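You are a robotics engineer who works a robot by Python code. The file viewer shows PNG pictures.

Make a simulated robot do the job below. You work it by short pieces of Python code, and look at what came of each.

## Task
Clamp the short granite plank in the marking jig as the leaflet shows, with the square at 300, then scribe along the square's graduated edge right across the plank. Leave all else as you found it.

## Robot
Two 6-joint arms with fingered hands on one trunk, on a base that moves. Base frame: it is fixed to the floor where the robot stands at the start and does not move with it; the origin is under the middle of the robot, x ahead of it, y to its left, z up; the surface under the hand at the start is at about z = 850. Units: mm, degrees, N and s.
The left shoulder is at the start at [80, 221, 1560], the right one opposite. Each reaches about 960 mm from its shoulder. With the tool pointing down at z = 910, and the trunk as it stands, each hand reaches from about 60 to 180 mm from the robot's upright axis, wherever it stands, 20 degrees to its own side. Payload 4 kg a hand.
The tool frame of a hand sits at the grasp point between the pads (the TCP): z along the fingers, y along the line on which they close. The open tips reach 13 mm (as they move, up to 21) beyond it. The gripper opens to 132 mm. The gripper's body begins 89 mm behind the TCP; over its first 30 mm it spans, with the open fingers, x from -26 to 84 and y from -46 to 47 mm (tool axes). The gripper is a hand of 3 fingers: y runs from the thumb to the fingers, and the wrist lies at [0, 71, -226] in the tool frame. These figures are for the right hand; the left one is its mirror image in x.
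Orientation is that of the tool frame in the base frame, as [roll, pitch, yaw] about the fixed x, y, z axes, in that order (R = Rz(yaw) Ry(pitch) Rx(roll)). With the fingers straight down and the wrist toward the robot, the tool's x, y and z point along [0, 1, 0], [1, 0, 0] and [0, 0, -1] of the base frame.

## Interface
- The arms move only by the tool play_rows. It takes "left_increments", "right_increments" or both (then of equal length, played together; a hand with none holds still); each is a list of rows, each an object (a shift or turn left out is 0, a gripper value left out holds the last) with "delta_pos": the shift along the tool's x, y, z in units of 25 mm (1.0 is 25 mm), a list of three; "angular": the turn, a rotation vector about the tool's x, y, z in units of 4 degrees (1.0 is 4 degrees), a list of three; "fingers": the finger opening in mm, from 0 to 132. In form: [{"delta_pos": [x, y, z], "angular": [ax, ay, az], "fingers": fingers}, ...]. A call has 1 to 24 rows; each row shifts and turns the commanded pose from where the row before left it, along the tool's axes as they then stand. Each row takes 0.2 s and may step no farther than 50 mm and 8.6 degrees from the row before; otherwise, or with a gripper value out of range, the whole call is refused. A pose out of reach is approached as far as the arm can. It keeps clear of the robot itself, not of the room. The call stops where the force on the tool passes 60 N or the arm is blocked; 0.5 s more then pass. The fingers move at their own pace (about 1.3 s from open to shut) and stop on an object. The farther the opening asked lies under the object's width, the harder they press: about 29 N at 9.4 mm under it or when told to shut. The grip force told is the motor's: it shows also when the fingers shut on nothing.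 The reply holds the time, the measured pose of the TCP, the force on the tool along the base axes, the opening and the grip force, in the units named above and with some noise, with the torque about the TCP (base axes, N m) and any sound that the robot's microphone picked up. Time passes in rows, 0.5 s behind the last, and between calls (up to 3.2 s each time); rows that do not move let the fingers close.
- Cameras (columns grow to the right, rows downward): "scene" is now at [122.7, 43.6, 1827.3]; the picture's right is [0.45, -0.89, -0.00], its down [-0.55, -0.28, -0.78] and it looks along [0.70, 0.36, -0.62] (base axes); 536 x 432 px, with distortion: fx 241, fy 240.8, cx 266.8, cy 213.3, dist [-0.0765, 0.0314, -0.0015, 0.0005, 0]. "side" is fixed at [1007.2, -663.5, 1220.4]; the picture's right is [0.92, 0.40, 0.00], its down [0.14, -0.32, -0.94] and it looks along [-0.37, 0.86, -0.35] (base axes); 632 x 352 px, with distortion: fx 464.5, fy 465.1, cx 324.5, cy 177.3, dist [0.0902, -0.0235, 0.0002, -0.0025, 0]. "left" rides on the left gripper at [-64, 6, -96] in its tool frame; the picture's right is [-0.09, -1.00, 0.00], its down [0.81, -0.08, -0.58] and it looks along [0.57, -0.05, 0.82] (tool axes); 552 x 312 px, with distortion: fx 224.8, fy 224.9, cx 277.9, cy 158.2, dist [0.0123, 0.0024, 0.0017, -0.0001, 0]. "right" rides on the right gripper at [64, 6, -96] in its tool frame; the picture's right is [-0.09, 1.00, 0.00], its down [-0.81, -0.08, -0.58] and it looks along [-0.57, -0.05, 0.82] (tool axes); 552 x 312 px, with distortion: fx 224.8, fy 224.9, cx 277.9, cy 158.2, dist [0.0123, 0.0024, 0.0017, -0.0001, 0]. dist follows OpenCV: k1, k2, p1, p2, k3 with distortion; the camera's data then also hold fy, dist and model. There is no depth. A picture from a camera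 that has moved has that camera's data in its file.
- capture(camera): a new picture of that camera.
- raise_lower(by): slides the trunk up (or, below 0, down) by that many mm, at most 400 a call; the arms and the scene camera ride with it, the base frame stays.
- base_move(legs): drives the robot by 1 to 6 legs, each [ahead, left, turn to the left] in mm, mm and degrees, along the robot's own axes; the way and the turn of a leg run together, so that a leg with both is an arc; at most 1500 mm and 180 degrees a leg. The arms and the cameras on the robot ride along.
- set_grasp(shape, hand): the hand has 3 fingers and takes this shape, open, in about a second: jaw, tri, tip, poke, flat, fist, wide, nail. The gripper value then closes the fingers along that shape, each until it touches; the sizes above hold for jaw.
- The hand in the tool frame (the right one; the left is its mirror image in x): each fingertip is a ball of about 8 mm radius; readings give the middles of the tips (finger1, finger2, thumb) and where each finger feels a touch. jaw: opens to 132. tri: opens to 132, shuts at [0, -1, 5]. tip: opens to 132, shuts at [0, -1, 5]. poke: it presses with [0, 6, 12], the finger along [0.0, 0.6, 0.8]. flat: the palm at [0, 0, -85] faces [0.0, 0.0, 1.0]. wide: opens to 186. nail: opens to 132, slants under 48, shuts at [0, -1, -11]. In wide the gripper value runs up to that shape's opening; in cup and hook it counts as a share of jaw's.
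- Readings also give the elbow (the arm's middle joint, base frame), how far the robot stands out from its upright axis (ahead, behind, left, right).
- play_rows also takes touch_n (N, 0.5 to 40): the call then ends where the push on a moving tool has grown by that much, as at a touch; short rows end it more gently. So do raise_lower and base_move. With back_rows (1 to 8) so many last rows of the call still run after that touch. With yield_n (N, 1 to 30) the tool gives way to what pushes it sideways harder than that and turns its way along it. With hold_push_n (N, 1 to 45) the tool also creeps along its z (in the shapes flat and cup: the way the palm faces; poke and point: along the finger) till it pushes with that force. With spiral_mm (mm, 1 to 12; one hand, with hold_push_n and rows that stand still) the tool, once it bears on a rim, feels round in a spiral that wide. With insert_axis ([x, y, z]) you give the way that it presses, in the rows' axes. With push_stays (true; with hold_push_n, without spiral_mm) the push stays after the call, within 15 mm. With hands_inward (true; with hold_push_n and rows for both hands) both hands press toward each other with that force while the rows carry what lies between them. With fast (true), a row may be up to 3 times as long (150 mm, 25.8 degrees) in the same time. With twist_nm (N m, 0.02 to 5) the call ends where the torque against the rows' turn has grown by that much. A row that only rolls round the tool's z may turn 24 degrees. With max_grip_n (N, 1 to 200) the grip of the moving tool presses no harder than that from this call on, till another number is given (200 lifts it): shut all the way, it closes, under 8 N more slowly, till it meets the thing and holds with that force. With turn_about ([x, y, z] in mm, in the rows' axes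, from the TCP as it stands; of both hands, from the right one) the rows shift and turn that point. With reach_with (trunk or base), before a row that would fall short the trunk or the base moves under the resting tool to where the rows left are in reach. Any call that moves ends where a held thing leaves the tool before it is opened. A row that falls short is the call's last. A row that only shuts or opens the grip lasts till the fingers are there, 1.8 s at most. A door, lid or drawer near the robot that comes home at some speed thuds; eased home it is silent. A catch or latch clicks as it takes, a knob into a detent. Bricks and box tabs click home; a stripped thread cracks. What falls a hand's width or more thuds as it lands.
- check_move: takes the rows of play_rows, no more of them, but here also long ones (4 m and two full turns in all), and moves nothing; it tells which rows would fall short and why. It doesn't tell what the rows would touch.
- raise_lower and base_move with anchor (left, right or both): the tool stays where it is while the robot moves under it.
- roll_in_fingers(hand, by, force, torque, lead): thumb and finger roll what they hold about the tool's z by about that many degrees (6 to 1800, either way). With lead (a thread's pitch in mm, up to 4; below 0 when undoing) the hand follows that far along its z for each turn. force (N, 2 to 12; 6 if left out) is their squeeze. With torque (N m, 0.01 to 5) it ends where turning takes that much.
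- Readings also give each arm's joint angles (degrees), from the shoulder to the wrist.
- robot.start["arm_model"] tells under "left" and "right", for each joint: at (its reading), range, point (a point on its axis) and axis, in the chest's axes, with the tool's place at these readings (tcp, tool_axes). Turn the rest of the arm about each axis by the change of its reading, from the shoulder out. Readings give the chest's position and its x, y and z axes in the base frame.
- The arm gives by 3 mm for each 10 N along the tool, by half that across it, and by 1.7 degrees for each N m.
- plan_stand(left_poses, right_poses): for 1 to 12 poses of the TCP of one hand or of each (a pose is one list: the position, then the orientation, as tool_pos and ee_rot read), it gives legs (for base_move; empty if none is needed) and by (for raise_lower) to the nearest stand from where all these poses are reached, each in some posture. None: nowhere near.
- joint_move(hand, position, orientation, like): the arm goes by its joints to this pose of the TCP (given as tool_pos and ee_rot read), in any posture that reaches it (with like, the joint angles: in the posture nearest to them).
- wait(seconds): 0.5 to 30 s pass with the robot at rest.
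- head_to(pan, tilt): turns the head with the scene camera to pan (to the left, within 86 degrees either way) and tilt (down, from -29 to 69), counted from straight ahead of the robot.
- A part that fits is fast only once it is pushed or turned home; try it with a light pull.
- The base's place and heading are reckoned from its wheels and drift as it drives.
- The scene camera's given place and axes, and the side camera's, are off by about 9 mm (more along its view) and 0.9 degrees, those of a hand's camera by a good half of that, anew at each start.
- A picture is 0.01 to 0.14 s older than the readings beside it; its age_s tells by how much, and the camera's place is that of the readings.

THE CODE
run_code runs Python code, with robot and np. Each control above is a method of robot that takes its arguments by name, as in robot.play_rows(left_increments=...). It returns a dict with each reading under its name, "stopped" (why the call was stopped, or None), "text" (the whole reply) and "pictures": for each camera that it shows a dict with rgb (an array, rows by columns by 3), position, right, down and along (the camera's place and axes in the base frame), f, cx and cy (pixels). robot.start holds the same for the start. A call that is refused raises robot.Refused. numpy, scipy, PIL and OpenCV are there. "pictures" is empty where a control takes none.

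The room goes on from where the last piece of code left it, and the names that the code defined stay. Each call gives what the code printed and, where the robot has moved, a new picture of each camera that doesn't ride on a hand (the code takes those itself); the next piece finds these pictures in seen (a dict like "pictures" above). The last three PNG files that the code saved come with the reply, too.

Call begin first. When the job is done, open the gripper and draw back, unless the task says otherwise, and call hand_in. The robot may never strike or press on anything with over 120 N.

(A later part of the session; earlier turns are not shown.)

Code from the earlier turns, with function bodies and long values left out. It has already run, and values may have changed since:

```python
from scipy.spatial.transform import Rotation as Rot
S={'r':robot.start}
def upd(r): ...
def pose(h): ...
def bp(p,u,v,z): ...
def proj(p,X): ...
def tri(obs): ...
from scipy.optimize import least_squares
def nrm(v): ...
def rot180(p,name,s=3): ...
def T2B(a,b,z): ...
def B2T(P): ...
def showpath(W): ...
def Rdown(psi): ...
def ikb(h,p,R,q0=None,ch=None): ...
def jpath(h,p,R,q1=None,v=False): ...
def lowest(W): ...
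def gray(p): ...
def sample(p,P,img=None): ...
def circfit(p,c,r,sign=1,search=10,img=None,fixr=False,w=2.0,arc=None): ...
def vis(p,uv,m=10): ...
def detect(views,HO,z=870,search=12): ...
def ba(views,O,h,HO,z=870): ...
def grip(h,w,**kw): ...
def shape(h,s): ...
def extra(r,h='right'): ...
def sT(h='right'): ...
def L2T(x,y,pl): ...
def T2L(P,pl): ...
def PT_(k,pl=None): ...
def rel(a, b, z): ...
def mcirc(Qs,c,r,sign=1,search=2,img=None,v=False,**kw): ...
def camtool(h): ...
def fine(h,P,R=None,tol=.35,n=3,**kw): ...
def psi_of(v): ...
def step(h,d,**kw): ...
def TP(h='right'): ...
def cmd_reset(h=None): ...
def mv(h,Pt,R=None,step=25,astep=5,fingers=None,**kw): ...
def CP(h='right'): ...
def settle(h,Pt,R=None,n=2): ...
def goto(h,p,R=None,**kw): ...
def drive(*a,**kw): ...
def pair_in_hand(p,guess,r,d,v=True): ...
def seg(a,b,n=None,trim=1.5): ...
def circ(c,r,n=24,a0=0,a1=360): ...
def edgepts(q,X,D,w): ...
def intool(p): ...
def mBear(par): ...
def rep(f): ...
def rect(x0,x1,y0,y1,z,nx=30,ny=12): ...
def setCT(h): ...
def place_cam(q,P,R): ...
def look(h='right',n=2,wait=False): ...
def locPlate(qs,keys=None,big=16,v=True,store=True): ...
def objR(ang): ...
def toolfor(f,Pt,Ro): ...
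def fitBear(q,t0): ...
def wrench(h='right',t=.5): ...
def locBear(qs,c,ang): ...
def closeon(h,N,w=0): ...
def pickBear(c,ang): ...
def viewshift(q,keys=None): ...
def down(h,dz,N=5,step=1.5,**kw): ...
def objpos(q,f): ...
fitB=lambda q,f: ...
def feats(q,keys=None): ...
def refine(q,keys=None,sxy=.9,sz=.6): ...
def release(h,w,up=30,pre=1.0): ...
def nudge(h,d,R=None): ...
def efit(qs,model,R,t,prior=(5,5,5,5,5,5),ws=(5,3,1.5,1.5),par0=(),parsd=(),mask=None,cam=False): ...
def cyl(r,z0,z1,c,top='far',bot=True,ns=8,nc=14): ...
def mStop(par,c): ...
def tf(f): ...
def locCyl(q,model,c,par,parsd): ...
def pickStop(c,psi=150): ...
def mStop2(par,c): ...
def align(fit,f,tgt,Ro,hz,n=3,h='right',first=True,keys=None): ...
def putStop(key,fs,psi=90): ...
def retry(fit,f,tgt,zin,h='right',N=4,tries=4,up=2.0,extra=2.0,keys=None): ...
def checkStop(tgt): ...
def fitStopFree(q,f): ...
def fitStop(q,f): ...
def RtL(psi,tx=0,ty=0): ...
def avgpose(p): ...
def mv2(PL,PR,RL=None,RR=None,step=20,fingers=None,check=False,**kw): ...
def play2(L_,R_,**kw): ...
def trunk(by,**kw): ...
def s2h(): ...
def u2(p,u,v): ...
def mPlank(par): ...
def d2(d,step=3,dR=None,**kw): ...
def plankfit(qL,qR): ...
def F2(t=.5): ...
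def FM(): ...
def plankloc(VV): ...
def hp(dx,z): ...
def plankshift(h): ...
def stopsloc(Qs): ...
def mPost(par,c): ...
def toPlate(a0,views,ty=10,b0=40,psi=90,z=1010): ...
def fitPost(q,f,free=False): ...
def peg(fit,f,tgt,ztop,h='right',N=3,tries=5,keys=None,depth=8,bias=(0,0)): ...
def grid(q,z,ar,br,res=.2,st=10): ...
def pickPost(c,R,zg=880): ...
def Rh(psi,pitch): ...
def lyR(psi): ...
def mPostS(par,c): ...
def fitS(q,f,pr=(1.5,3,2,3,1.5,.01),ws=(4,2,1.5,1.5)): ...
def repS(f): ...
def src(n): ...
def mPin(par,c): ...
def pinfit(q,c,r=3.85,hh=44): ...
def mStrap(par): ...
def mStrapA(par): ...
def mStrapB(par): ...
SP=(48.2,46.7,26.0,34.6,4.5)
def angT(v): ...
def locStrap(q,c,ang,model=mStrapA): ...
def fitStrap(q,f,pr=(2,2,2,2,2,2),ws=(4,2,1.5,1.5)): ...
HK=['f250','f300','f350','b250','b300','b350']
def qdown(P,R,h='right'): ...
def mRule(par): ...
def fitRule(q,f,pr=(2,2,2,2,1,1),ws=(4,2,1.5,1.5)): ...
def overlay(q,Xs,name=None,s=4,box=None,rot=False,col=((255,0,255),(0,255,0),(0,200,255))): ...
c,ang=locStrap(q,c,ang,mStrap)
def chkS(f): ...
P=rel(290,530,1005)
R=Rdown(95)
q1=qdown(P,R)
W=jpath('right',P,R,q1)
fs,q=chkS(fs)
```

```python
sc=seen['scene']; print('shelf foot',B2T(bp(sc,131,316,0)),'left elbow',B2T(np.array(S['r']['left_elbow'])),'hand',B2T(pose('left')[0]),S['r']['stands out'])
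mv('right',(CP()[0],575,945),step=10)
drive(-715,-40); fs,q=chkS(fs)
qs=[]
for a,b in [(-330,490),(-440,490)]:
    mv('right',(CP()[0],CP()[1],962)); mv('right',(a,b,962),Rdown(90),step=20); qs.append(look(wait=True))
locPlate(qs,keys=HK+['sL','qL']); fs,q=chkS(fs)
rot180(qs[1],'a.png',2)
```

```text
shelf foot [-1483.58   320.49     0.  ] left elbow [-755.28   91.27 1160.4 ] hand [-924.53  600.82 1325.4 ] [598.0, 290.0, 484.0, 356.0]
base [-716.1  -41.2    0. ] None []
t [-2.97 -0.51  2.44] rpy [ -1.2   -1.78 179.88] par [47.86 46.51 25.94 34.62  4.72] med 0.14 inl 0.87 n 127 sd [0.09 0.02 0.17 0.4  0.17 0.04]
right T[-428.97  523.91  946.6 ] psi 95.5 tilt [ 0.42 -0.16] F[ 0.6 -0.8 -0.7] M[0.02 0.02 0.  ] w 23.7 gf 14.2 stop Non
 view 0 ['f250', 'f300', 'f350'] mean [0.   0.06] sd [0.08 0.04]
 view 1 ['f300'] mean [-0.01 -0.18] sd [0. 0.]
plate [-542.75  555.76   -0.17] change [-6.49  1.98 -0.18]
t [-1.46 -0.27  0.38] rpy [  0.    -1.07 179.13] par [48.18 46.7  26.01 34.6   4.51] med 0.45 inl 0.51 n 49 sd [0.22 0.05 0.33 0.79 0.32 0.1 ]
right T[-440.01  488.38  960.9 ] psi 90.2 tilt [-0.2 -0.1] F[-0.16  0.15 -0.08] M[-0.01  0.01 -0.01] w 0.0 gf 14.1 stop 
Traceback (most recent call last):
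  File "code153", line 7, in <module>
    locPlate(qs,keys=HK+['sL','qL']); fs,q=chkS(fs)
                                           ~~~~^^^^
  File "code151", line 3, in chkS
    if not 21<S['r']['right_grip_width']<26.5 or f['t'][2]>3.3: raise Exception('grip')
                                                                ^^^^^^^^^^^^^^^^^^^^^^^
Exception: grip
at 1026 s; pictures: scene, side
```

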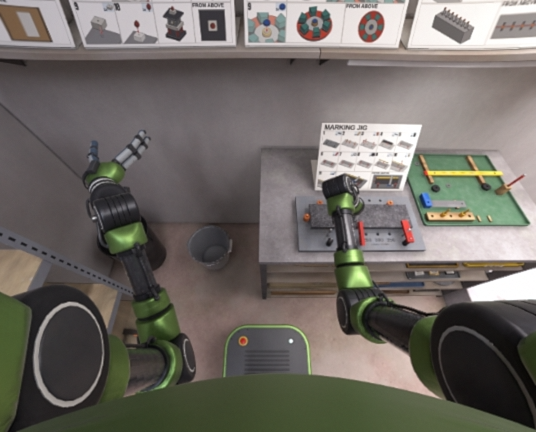

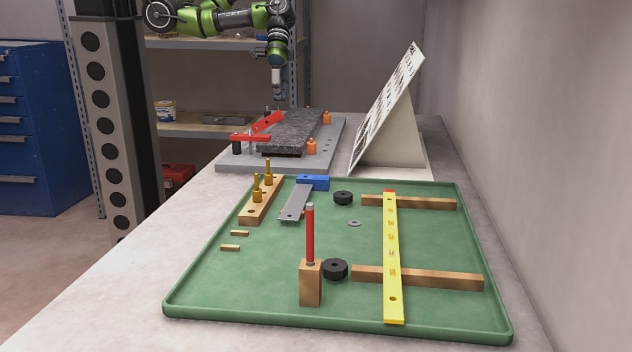

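```python
print(S['r']['text'][:1500])
rot180(qs[0],'a.png',2)
grip('right',60)
mv('right',(-370,490,975),Rdown(90)); q=look(wait=True); rot180(q,'b.png',2)
mv('right',(-310,470,975),Rdown(90)); q2=look(wait=True); rot180(q2,'c.png',2)
```

```text
time_s: 1026.0
left_tool_pos: [201.0, 1223.4, 1324.5]
left_ee_rot: [87.9, -82.2, 109.7]
left_force: [0.1, 0.9, 0.2]
left_mean force: [-0.08, 0.07, 0.07]
left_torque: [-0.01, -0.06, -0.01]
left_grip_width: 130.8
left_grip_force: 0.1
left_shape: jaw
left_fingertips: [[-11.9, 74.5, 5.4], [11.6, 73.3, 5.4], [0.1, -75.1, 3.7]]
left_joint angles: [20.2, -6.6, 0.0, 132.6, -29.6, -45.1, -60.1]
left_elbow: [-233.3, 907.9, 1162.0]
right_tool_pos: [343.3, 560.6, 960.9]
right_ee_rot: [179.8, -0.1, -163.3]
right_force: [-0.4, -0.4, 0.3]
right_mean force: [0.1, 0.2, -0.08]
right_torque: [0.01, 0.01, -0.01]
right_grip_width: 0.0
right_grip_force: 14.1
right_shape: jaw
right_fingertips: [[12.0, 1.8, 4.5], [-11.8, 2.7, 4.9], [0.2, -3.1, 2.0]]
right_joint angles: [-1.6, 10.0, 0.0, 88.0, -40.1, -97.0, -94.0]
right_elbow: [-5.2, 519.2, 1178.7]
trunk travel left (down, up): [-793.0, 47.0]
robot x, y, heading: [-242.8, 674.7, 16.5]
stands out: [598.0, 290.0, 484.0, 330.0]
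chest position: [-240.7, 676.2, 1540.1]
chest axes: [[0.9584, 0.2856, -0.0019], [-0.2856, 0.9584, -0.0002], [0.0018, 0.0008, 1.0]]
head pan, tilt: [0.0, 60.0]
at 1030 s; pictures: scene, side, a.png, b.png, c.png
```

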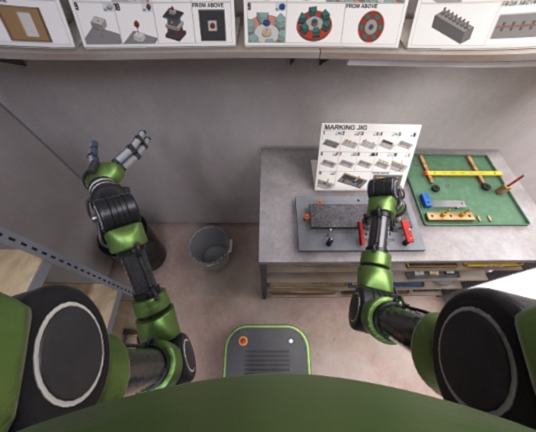

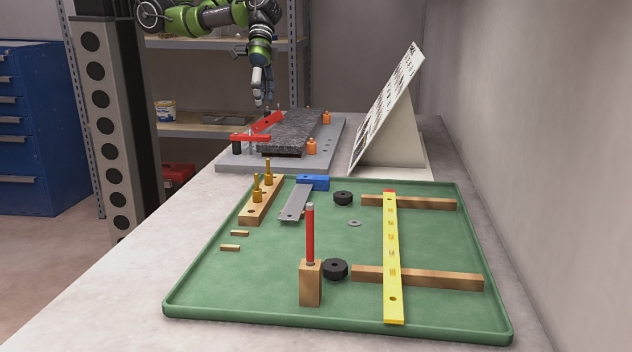

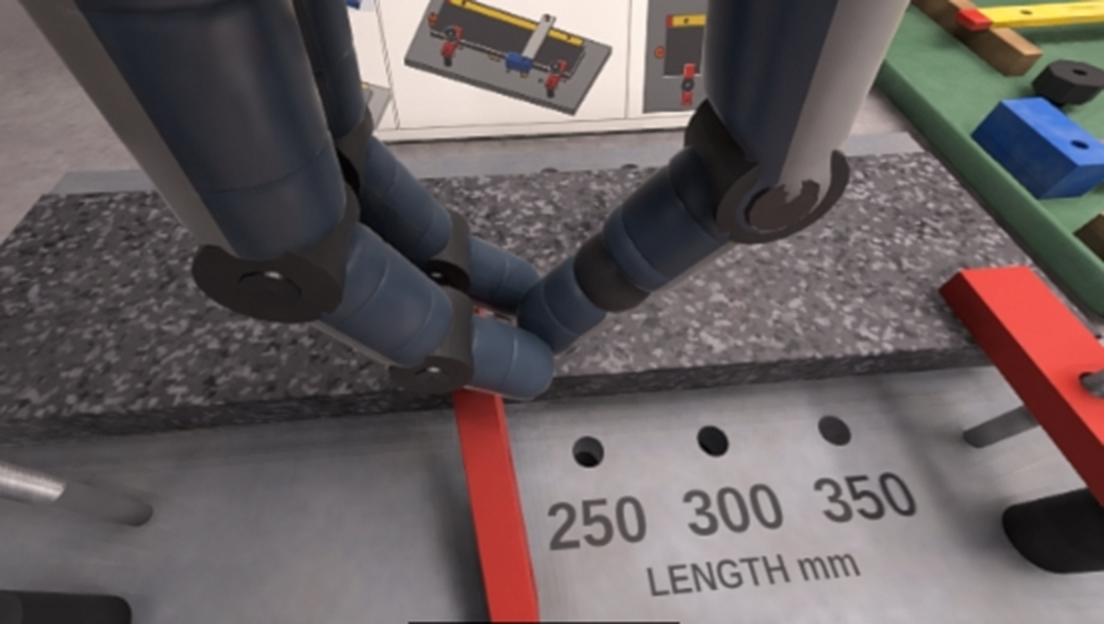

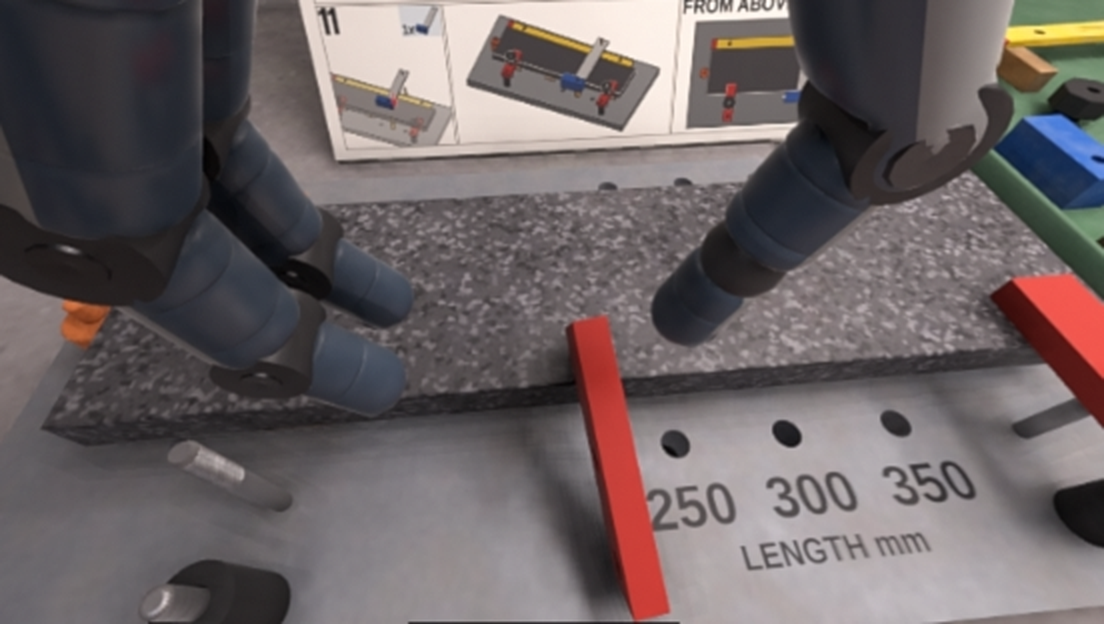

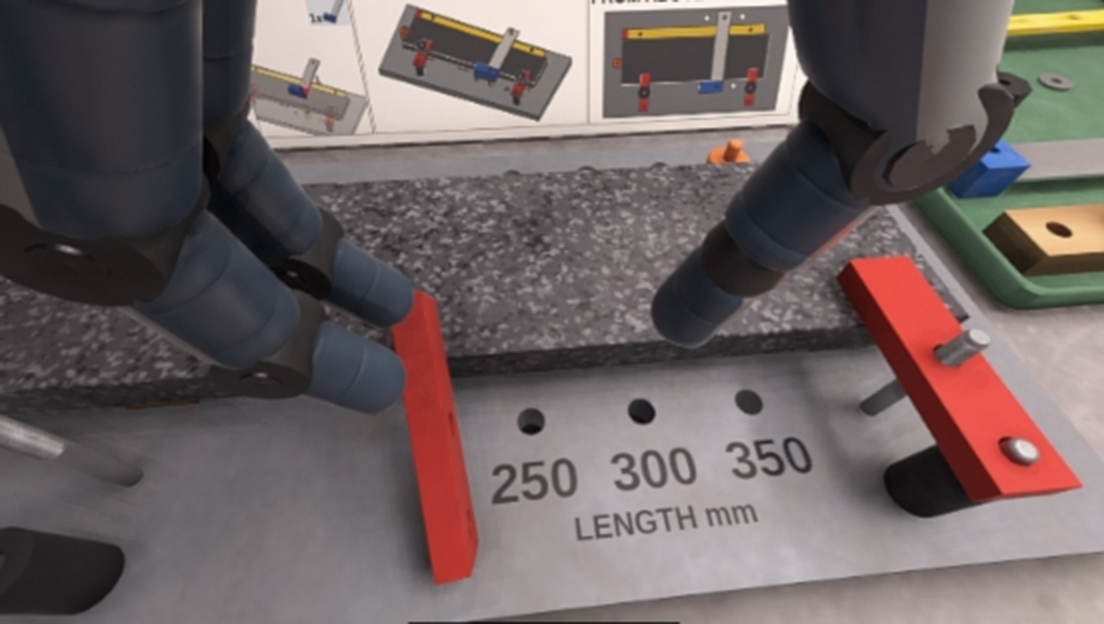

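```python
locPlate([q,q2],keys=HK+['sL','qL','sR'],big=0)
def rr(p,u,v): return (p,551-u/2+.25,311-v/2+.25)
cs=[]
for (u1,v1),(u2_,v2) in [((636,620),(437,583)),((669,613),(470,577)),((607,316),(430,294))]:
    o=tri([rr(q,u1,v1),rr(q2,u2_,v2)]); X=o[0] if isinstance(o,tuple) else o; cs.append(B2T(X)); print(B2T(X),o[1:] if isinstance(o,tuple) else '')
ux=nrm(cs[2]-cs[1]); print(ux,np.linalg.norm(cs[2]-cs[1]),np.linalg.norm(cs[1]-cs[0]))
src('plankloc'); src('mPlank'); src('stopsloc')
```

```text
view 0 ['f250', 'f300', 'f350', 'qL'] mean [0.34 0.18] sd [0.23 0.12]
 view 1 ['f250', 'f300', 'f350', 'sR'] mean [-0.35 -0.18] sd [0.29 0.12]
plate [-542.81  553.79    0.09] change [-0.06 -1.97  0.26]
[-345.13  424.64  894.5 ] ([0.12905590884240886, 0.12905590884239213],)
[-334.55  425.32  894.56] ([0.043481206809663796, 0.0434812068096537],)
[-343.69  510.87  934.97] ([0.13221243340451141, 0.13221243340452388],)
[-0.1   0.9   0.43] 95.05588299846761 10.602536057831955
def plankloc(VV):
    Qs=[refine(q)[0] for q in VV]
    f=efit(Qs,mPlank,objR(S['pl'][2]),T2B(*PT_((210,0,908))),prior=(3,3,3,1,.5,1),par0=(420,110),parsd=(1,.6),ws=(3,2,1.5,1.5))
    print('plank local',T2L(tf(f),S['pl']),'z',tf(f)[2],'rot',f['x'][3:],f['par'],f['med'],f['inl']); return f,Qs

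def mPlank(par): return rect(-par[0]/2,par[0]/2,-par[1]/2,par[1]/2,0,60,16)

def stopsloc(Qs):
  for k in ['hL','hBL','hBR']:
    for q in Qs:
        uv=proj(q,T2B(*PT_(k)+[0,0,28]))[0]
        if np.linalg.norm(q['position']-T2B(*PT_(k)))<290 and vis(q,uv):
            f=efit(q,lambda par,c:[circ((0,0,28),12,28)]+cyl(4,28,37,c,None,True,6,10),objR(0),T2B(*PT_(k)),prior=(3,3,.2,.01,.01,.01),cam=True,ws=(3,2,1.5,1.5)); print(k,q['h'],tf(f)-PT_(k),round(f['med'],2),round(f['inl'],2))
at 1030 s; pictures: none, as the robot has not moved
```

```python
fpl,Qs_=plankloc([q,q2,qs[0]])
n_=nrm(np.cross([1,0.11,0],ux)); wdir=np.cross(ux,n_); print(n_,wdir)
up_mid=(cs[1]+cs[2])/2-wdir*5.7
def mTop(par): return rect(-47.4,47.4,-par[0]/2,par[0]/2,0,30,5)
Rs=np.array([T2B(*ux),T2B(*np.cross(n_,ux)),T2B(*n_)]).T
fe=efit([q,q2],mTop,Rs,T2B(*up_mid),prior=(2,2,2,2,2,2),par0=(11.5,),parsd=(1,),ws=(3,2,1.5,1.5)); print(tf(fe),fe['par'],fe['med'],fe['inl'],B2T(fe['R'][:,0]),B2T(fe['R'][:,2]))
Rg=np.array([-fe['R'][:,0],fe['R'][:,1],-fe['R'][:,2]]).T
Pg=fe['t']+fe['R']@[-3,0,-4]
print(B2T(Pg),ikb('right',Pg,Rg),ikb('right',Pg+fe['R'][:,2]*40,Rg))
overlay(q,fe['Xs'][0],'a.png',s=4,rot=True)
```

```text
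plank local [209.71   0.34] z 907.5244759232911 rot [ 0.1  -0.11 -0.21] [419.35 108.79] 0.21935318711189145 0.7777777777777778
[ 0.05 -0.42  0.91] [ 0.99  0.11 -0.  ]
[-345.62  465.66  917.63] [11.56] 0.11289562885792931 0.8983050847457628 [-0.12  0.86  0.49] [ 0.02 -0.49  0.87]
[-345.35  465.05  912.67] (array([ 15.35,  -8.6 ,   0.  ,  95.12, -38.49, -50.54, -86.06]), 39.876437081412746) (array([ 16.49, -12.07,   0.  , 104.13, -35.24, -54.29, -91.41]), 30.865135956713573)
at 1030 s; pictures: a.png
```

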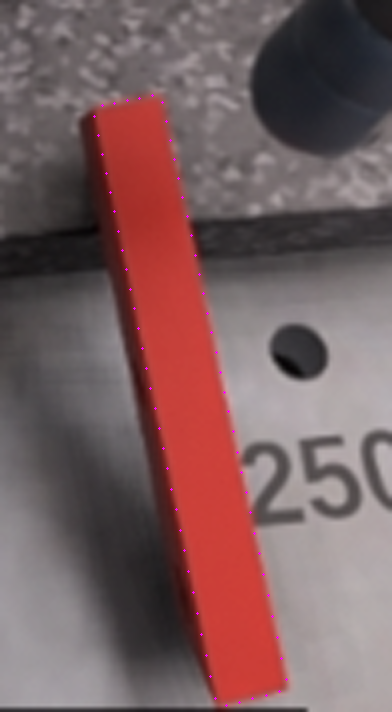

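```python
grip('right',30)
goto('right',Pg+fe['R'][:,2]*55,Rg,zmin=900); q3=look(wait=True); print(sT())
fe=efit([q,q2,q3],mTop,fe['R'],fe['t'],prior=(2,2,2,2,2,2),par0=(11.6,),parsd=(.3,),ws=(4,2,1.5,1.5)); print(tf(fe),fe['par'],fe['med'],fe['inl'],B2T(fe['R'][:,0]),B2T(fe['R'][:,2]))
x_=B2T(fe['R'][:,0]); y_=nrm(np.cross([0,0,1],x_)); z_=np.cross(x_,y_)
Rg=np.array([-T2B(*x_),T2B(*y_),-T2B(*z_)]).T
Pg=tf(fe)-3*x_-4.5*z_
r=mv('right',Pg+z_*20,Rg,step=6,touch_n=2.5); r=mv('right',Pg,step=2.5,touch_n=2.5); print(sT())
q4=look(); rot180(q4,'a.png',2)
```

```text
right T[-344.76  438.47  958.3 ] psi 96.5 tilt [-1.3  28.62] F[ 0.01  0.03 -0.21] M[0.   0.   0.02] w 29.3 gf 0.0 stop None []
[-345.76  465.66  918.04] [11.47] 0.22343669144157363 0.723404255319149 [-0.12  0.86  0.49] [-0.02 -0.5   0.87]
right T[-345.19  465.92  912.2 ] psi 98.2 tilt [-3.64 28.07] F[ 0.17 -0.47 -0.4 ] M[-0.01  0.   -0.01] w 29.3 gf 0.1 stop None []
at 1038 s; pictures: scene, side, a.png
```

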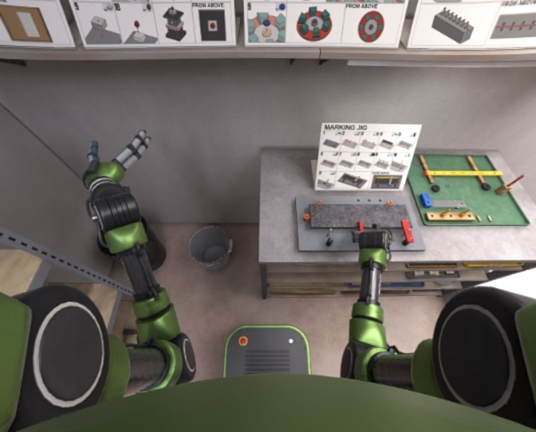

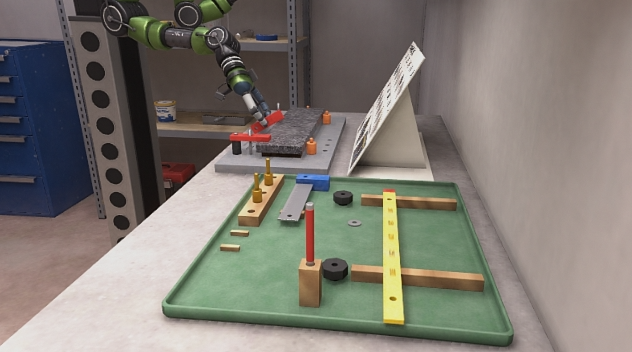

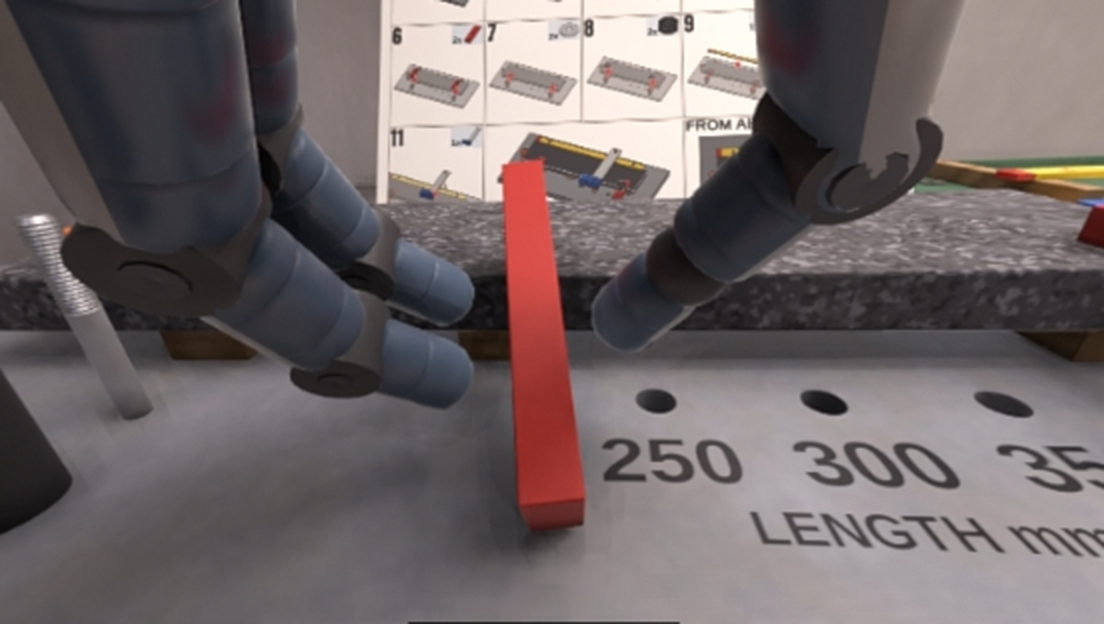

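```python
grip('right',18); closeon('right',14); print(S['r']['right_fingertips'])
def fitTop(q,f,ws=(4,2,1.5,1.5)): return efit(intool(q),mTop,f['R'],f['t'],prior=(2,2,2,2,3,2),par0=(11.5,),parsd=(.2,),ws=ws)
q=look(); ft=dict(R=q['tR'].T@fe['R'],t=q['tR'].T@(fe['t']-q['tp'])); ft=fitTop(q,ft,(7,4,2,1.5,1.5)); rep(ft)
mv('right',CP()+[0,-2,12],step=3); q=look(); ft=fitTop(q,ft); rep(ft); print(sT())
mv('right',CP()+[0,0,25],Rdown(90),step=6,astep=4); q=look(); ft=fitTop(q,ft); rep(ft); print(sT())
mv('right',(-400,552,945),step=8); q=look(wait=True); ft=fitTop(q,ft); rep(ft); print(sT())
rot180(q,'a.png',2)
```

```text
right T[-345.16  466.02  912.  ] psi 98.2 tilt [-3.64 28.07] F[-0.   -0.08  0.21] M[-0.    0.03 -0.04] w 9.0 gf 9.0 stop None ['right_touch: [[11.6, 7.4, 3.6], [-10.6, 6.6, 4.9], [1.8, -5.9, 2.4]]']
[[11.7, 12.3, 4.4], [-12.2, 11.5, 5.3], [-0.9, -11.4, 3.2]]
t [ -0.26   0.98 -12.09] rpy [  -6.3    -6.49 -178.23] par [12.05] med 0.24 inl 0.64 n 66 sd [0.23 0.05 0.57 1.31 0.45 0.11]
t [  0.73   0.82 -14.64] rpy [  -6.43   -7.66 -177.86] par [11.89] med 0.39 inl 0.68 n 65 sd [0.28 0.06 0.52 1.35 0.43 0.08]
right T[-345.37  462.85  924.1 ] psi 98.1 tilt [-3.54 28.08] F[ 1.07 -0.63 -1.3 ] M[ 0.01  0.03 -0.02] w 9.1 gf 13.8 stop None ['right_touch: [[11.9, 7.2, 3.3], [-10.3, 6.4, 4.2], [1.5, -6.3, 2.1]]']
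t [  1.19   0.81 -15.45] rpy [  -6.96   -7.98 -177.83] par [11.79] med 0.21 inl 0.70 n 63 sd [0.29 0.06 0.52 1.28 0.43 0.08]
right T[-346.12  462.76  949.3 ] psi 89.9 tilt [-0.5  0. ] F[-0.66  0.93 -2.2 ] M[-0.02  0.03  0.01] w 9.0 gf 13.7 stop None ['right_touch: [[12.0, 6.6, 3.7], [-10.9, 5.8, 4.1], [1.3, -6.0, 1.6]]']
t [  0.89   0.7  -14.47] rpy [  -7.59   -8.03 -178.06] par [11.77] med 0.13 inl 0.71 n 65 sd [0.28 0.06 0.49 1.32 0.4  0.08]
right T[-401.04  551.3   946.3 ] psi 89.9 tilt [-0.5  0. ] F[ 0.02  0.09 -0.39] M[-0.01  0.04  0.01] w 9.1 gf 14.1 stop None ['right_touch: [[11.5, 5.5, 4.5], [-11.1, 4.6, 4.4], [0.7, -6.2, 1.6]]']
at 1049 s; pictures: scene, side, a.png
```

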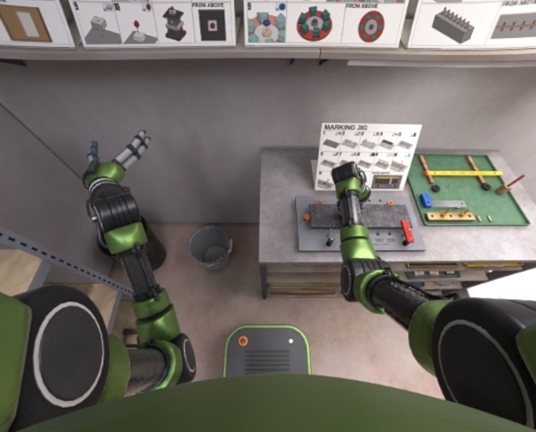

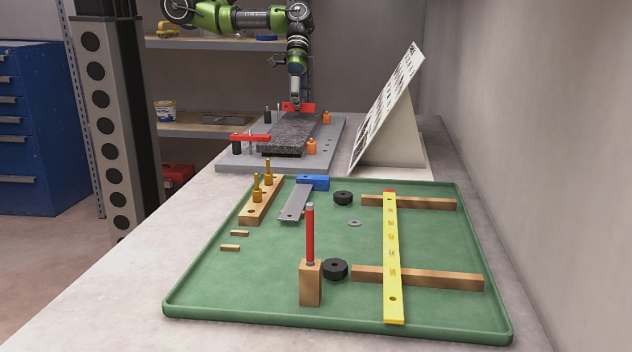

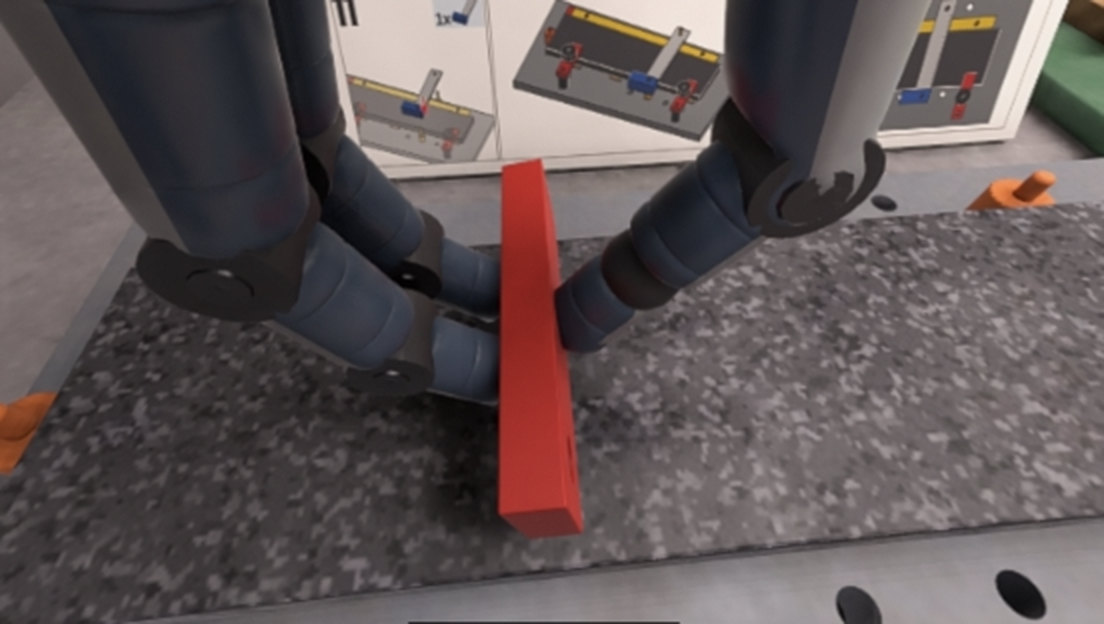

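```python
def mBoxE(par):
    t_=par[0]/2; L=47.4
    return rect(-L,L,-t_,t_,0,30,6)+[seg((-L,-t_,-26),(-L,t_,-26),6),seg((-L,-t_,0),(-L,-t_,-26),6),seg((-L,t_,0),(-L,t_,-26),6),seg((-L,-t_,-26),(-22,-t_,-26),8)]
from itertools import product
qi=intool(q); bst=None
pts={(-47.4,5.8,0):(499,513),(-47.4,-5.8,0):(566,507),(47.4,5.8,0):(502,166),(47.4,-5.8,0):(541,159),(-47.4,-5.8,-26):(583,531),(-47.4,5.8,-26):(527,537)}
X_=np.array(list(pts.keys())); U_=np.array([rr(q,*v)[1:] for v in pts.values()])
R0=q['tR'].T@objR(90)
def f_(x): return (proj(qi,X_@(R0@Rot.from_rotvec(np.radians(x[3:])).as_matrix()).T+x[:3])-U_).ravel()
s_=least_squares(f_,np.r_[0,0,-5,0,0,0.]); print(s_.x,np.abs(s_.fun).max())
ft=efit(qi,mBoxE,R0@Rot.from_rotvec(np.radians(s_.x[3:])).as_matrix(),s_.x[:3],prior=(2,2,2,3,3,2),par0=(11.7,),parsd=(.3,),ws=(2,1.5,1.5)); rep(ft)
Rw=q['tR']@ft['R']; print(B2T(Rw[:,0]),B2T(Rw[:,2]))
overlay(qi,ft['X'],'a.png',s=4,rot=True)
```

```text
[-2.56  1.29 -5.14 -9.53  0.85 -2.56] 0.8213284368715108
t [-2.28  1.35 -5.98] rpy [ -10.43   -1.06 -177.49] par [11.64] med 0.13 inl 0.88 n 95 sd [0.04 0.03 0.14 0.13 0.1  0.04]
[ 0.05  1.   -0.02] [-0.17  0.03  0.98]
at 1049 s; pictures: a.png
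```

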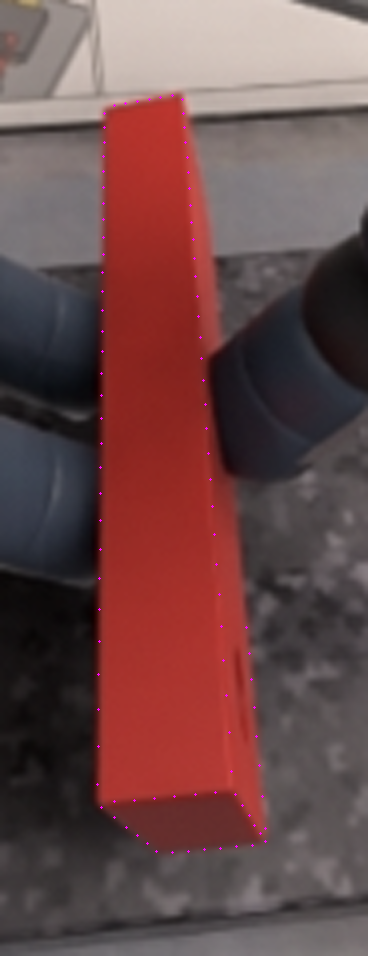

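```python
tg=np.array([-398,554,934.]); Pt,R=toolfor(ft,tg,objR(90)); print(Pt)
mv('right',Pt+[0,0,8],R,step=5,astep=3); r=down('right',12,N=2,step=1); print(sT())
grip('right',20); grip('right',84); q=look(wait=True); print(sT(),S['r']['right_fingertips'])
fw=efit(q,mBoxE,objR(90),T2B(*tg),prior=(3,3,.5,2,.5,3),par0=(11.7,),parsd=(.1,),ws=(5,3,1.5,1.5)); print(tf(fw),angT(fw['R'][:,0]),fw['med'],fw['inl'])
rot180(q,'a.png',2)
```

```text
[-397.66  551.89  927.81]
right T[-396.38  551.18  927.  ] psi 92.8 tilt [-10.2    0.93] F[0.39 0.61 0.3 ] M[-0.02 -0.02  0.02] w 8.1 gf 13.7 stop stopped in row 11 (right hand): the force on the tool changed by as much as was asked; the commanded pose now lies on the row's line, as far along as the tool got ['right_touch: [[11.7, 5.9, 4.8], [-11.2, 5.2, 3.6], [1.3, -7.5, 3.1]]', "stopped in row 11 (right hand): the force on the tool changed by as much as was asked; the commanded pose now lies on the row's line, as far along as the tool got"]
right T[-396.82  552.87  930.4 ] psi 92.7 tilt [-9.61  1.18] F[0.27 0.58 5.21] M[ 0.   -0.34  0.05] w 86.1 gf 0.0 stop None ['right_touch: [-, -, [5.3, -61.7, 12.4]]'] [[12.1, 50.0, 6.0], [-11.7, 49.8, 4.4], [0.1, -54.7, 3.8]]
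[-398.02  554.36  933.55] 90.21292049793082 0.09866706186532925 0.9157894736842105
at 1056 s; pictures: scene, side, a.png
```

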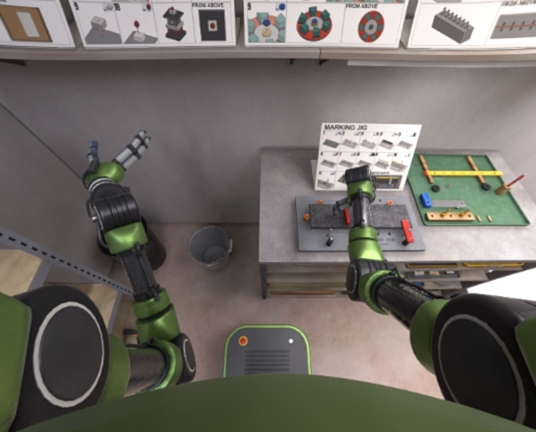

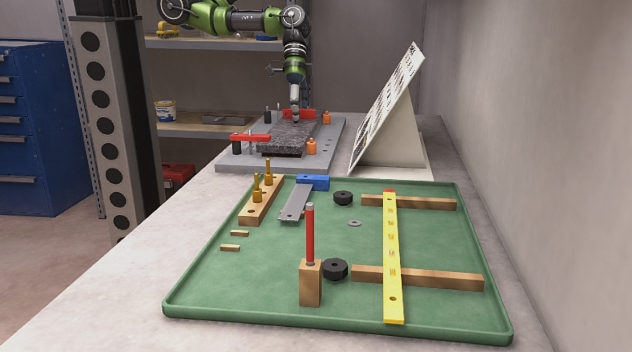

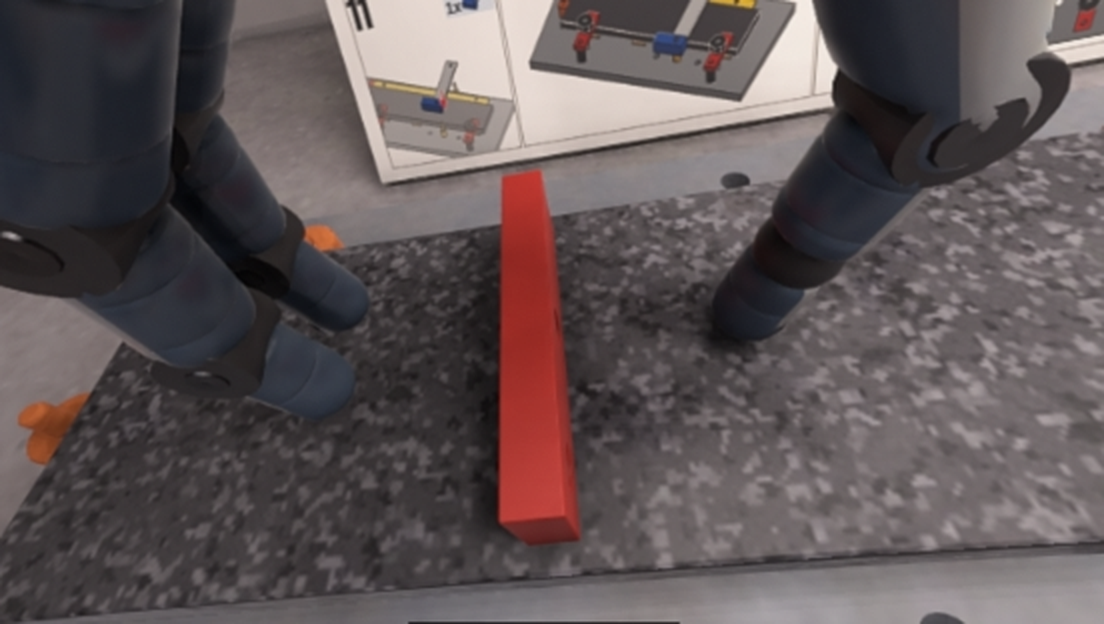

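```python
cmd_reset('right'); down('right',-10,N=0,step=3)
mv('right',(-415,554,935.5),Rdown(90),step=5,astep=3); print(sT())
r=mv('right',(-435,554,935.5),step=3,touch_n=3)
r=mv('right',(-455,554,935.5),step=1.2,touch_n=3); print(sT())
mv('right',(-425,545,965),step=10); q=look(wait=True); rot180(q,'a.png',2)
```

```text
right T[-415.35  553.67  932.9 ] psi 89.7 tilt [-0.1  0. ] F[-0.37 -0.2  -0.5 ] M[0.01 0.01 0.03] w 83.6 gf 0.1 stop None []
right T[-454.27  553.62  933.9 ] psi 89.9 tilt [-0.1 -0.1] F[0.9  0.57 0.  ] M[ 0.   -0.03 -0.05] w 83.4 gf 0.1 stop None []
at 1067 s; pictures: scene, side, a.png
```

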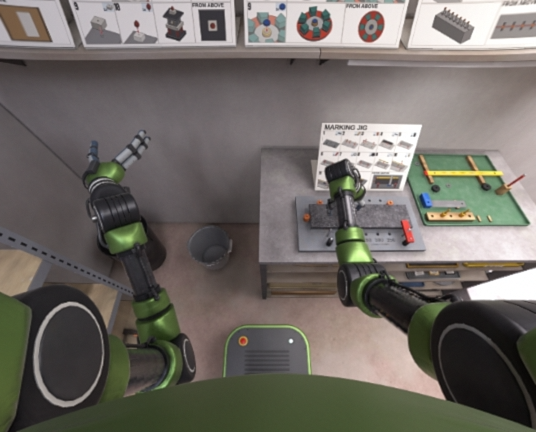

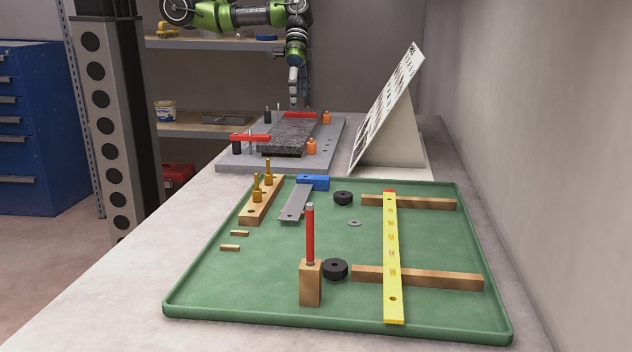

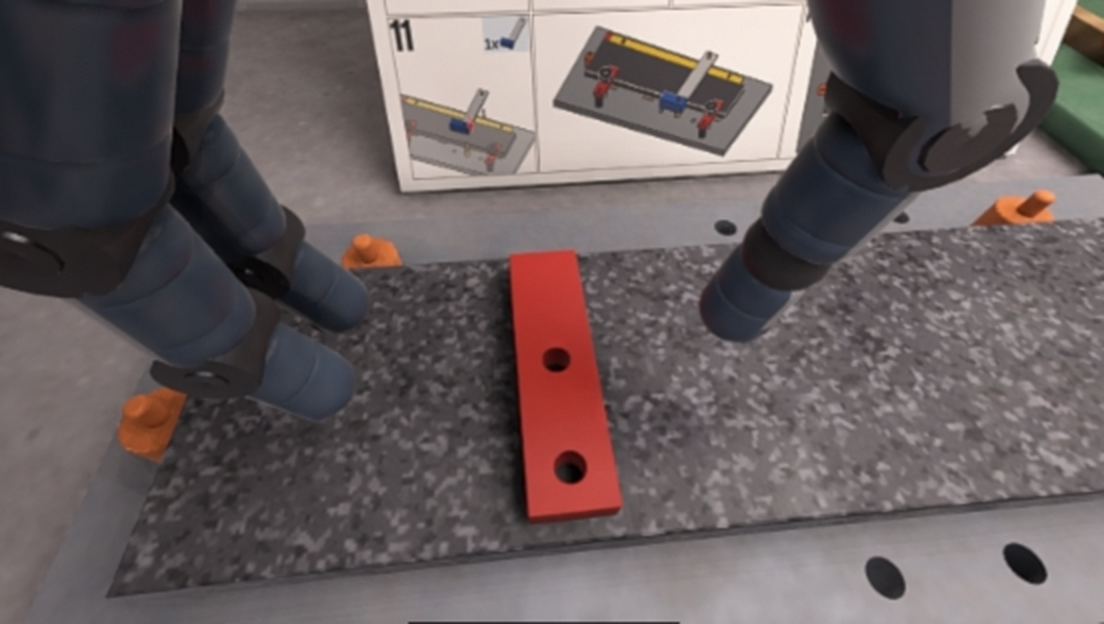

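```python
def locStrap(q,c,ang,model=mStrap,z=919.6):
    f=efit(q,model,objR(ang),T2B(c[0],c[1],z),prior=(4,4,.7,.2,.2,4),par0=SP,parsd=(.1,.1,.1,.02,.1),ws=(6,3,1.5,1.5)); print(tf(f),angT(f['R'][:,0]),round(f['med'],2),round(f['inl'],2)); return tf(f),angT(f['R'][:,0])
c,ang=locStrap(q,B2T(bp(*rr(q,556,360),919.6)),91)
grip('right',35)
mv('right',(c[0],c[1]-2,938),Rdown(ang),step=8); r=mv('right',(c[0],c[1]-2,923.5),step=2,touch_n=2.5); print(sT())
grip('right',30)
r=upd(robot.play_rows(right_increments=[{}]*5,hold_push_n=3))
r=upd(robot.play_rows(right_increments=[{'fingers':0.}]+[{}]*5,hold_push_n=3,max_grip_n=10)); cmd_reset('right'); print(sT())
q=look(); fs=dict(R=q['tR'].T@objR(ang),t=q['tR'].T@(T2B(*c)-q['tp'])); fs=fitStrap(q,fs,ws=(7,4,2,1.5,1.5)); rep(fs)
down('right',-7,N=0,step=1.5); q=look(); fs=fitStrap(q,fs); rep(fs); print(objpos(q,fs),sT())
edge=PT_((160,-54.8,908))[1]; print(edge)
Pt,R=toolfor(fs,np.array([-385,edge+10,922.6]),objR(90)); mv('right',Pt,R,step=4); q=look(); fs=fitStrap(q,fs); rep(fs); print(objpos(q,fs),sT())
rot180(q,'a.png',2)
```

```text
[-417.81  553.38  919.61] 90.3218178113026 0.12 0.98
right T[-417.03  551.87  924.1 ] psi 89.9 tilt [-0.1 -0.1] F[-0.56 -0.15  0.1 ] M[-0.01 -0.01 -0.03] w 34.7 gf 0.1 stop None []
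right T[-416.14  551.71  922.5 ] psi 89.9 tilt [-0.  -0.1] F[0.46 0.51 2.54] M[-0.02 -0.03  0.  ] w 22.4 gf 9.7 stop None ['right_touch: [[11.9, 13.0, 5.9], [-11.4, 13.3, 4.9], [-0.4, -13.8, 5.4]]']
t [-1.51 -0.08  2.45] rpy [ -0.65   0.25 179.23] par [47.87 46.56 25.92 34.62  4.69] med 0.13 inl 0.90 n 125 sd [0.08 0.02 0.16 0.4  0.17 0.04]
t [-1.51 -0.09  2.44] rpy [ -0.5    0.13 179.22] par [47.88 46.56 25.92 34.62  4.68] med 0.13 inl 0.87 n 126 sd [0.08 0.02 0.16 0.42 0.18 0.04]
[-417.72  554.24  925.39] right T[-417.6   552.77  928.1 ] psi 89.9 tilt [-0.1 -0.1] F[-0.12 -0.07 -2.  ] M[ 0.03  0.02 -0.03] w 22.4 gf 9.9 stop None ['right_touch: [[11.3, 12.4, 5.6], [-12.3, 13.2, 5.5], [-0.2, -12.9, 4.1]]']
499.23444430138153
t [-1.79 -0.1   2.66] rpy [ -1.36   0.97 179.13] par [47.95 46.63 25.89 34.62  4.69] med 0.16 inl 0.88 n 128 sd [0.08 0.02 0.15 0.53 0.19 0.04]
[-387.1   509.35  921.04] right T[-387.27  508.01  923.7 ] psi 89.4 tilt [-0.5  -0.19] F[-0.26  0.18 -0.5 ] M[-0.02  0.02 -0.01] w 22.4 gf 9.9 stop None ['right_touch: [[11.1, 12.9, 5.1], [-12.2, 13.1, 4.4], [0.1, -13.4, 4.1]]']
at 1080 s; pictures: scene, side, a.png
```

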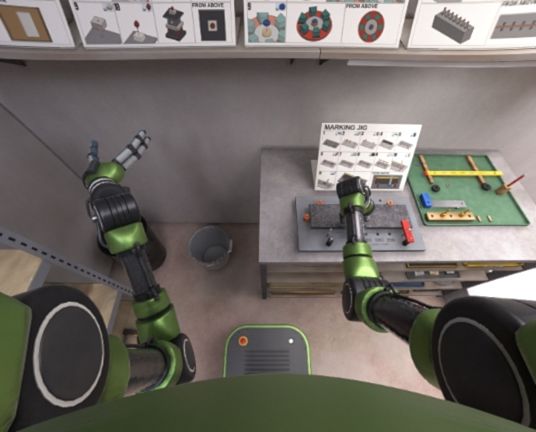

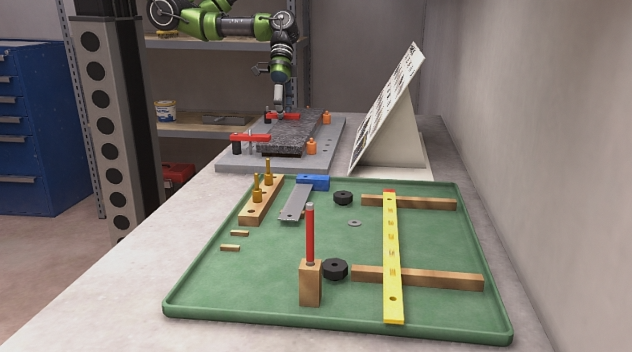

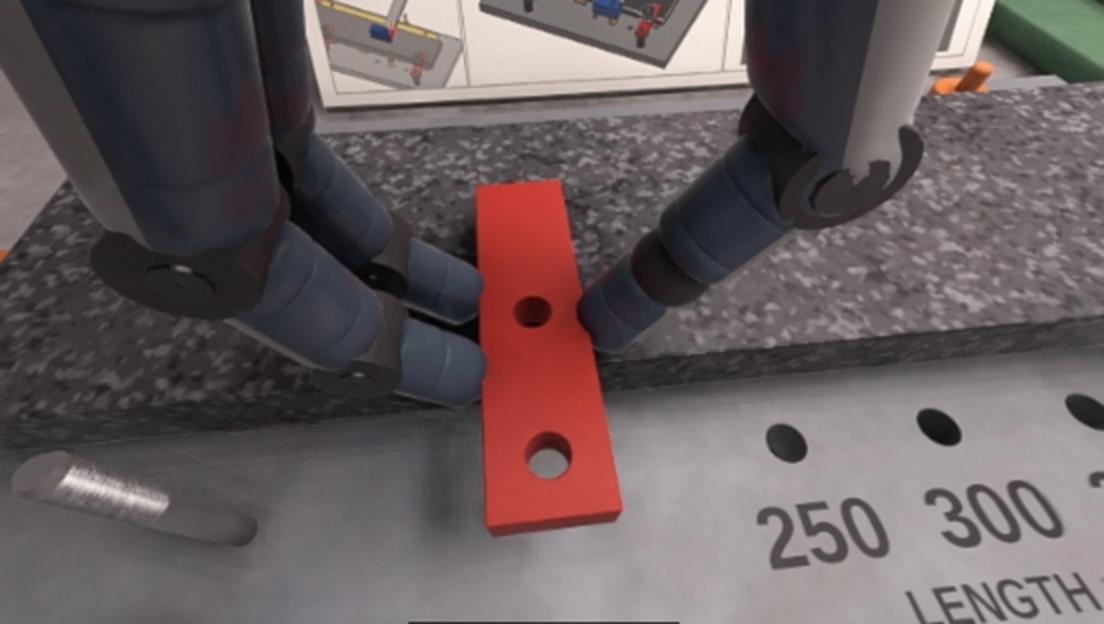

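```python
nudge('right',(0,-2.5,0)); r=down('right',5,N=2,step=.7); print(sT())
release('right',35,up=5,pre=0); q=look(wait=True); c,ang=locStrap(q,(-387,507),89.5)
mv('right',(c[0]-.3,edge-21.5,927),Rdown(ang),step=5); r=mv('right',(c[0]-.3,edge-21.5,918),step=1.5,touch_n=2); print(sT())
grip('right',29); closeon('right',16)
q=look(); fs=dict(R=q['tR'].T@objR(ang),t=q['tR'].T@(T2B(*c)-q['tp'])); fs=fitStrap(q,fs,ws=(7,4,2,1.5,1.5)); rep(fs)
down('right',-7,N=0,step=1.5); q=look(wait=True); fs=fitStrap(q,fs); rep(fs); print(objpos(q,fs),sT())
rot180(q,'a.png',2)
```

```text
right T[-387.35  505.95  921.8 ] psi 89.4 tilt [-0.5  -0.19] F[ 0.55 -0.27 -0.9 ] M[-0.02 -0.05 -0.01] w 22.4 gf 10.0 stop stopped in row 6 (right hand): the force on the tool changed by as much as was asked; the commanded pose now lies on the row's line, as far along as the tool got ['right_touch: [[10.9, 13.8, 5.3], [-12.4, 12.6, 5.2], [0.0, -13.5, 4.4]]', "stopped in row 6 (right hand): the force on the tool changed by as much as was asked; the commanded pose now lies on the row's line, as far along as the tool got"]
[-386.84  506.65  920.66] 90.12155878588064 0.13 0.92
right T[-384.53  479.56  920.7 ] psi 90.3 tilt [-0.1  0.2] F[0.11 0.38 0.7 ] M[0.   0.04 0.02] w 35.1 gf 0.1 stop None []
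right T[-384.56  479.47  920.4 ] psi 90.3 tilt [-0.1  0.2] F[-0.24  0.2   0.16] M[-0.03 -0.    0.01] w 21.7 gf 15.9 stop None ['right_touch: [[10.5, 12.2, 5.0], [-12.5, 12.9, 4.9], [-0.9, -12.9, 4.4]]']
t [-28.47   0.15  -0.51] rpy [ -0.79  -0.01 178.63] par [47.87 46.65 25.96 34.61  4.71] med 0.13 inl 0.92 n 131 sd [0.16 0.02 0.18 0.37 0.15 0.04]
t [-28.57   0.12  -0.04] rpy [ -0.55  -0.97 178.72] par [47.89 46.65 25.95 34.61  4.67] med 0.12 inl 0.94 n 131 sd [0.16 0.02 0.18 0.34 0.15 0.04]
[-386.31  506.31  924.35] right T[-386.17  477.54  924.4 ] psi 90.3 tilt [-0.1  0.1] F[-0.2   0.09 -0.66] M[-0.02 -0.04 -0.01] w 21.7 gf 15.6 stop None ['right_touch: [[11.8, 12.4, 4.8], [-11.7, 12.3, 5.0], [1.1, -12.7, 3.6]]']
at 1094 s; pictures: scene, side, a.png
```

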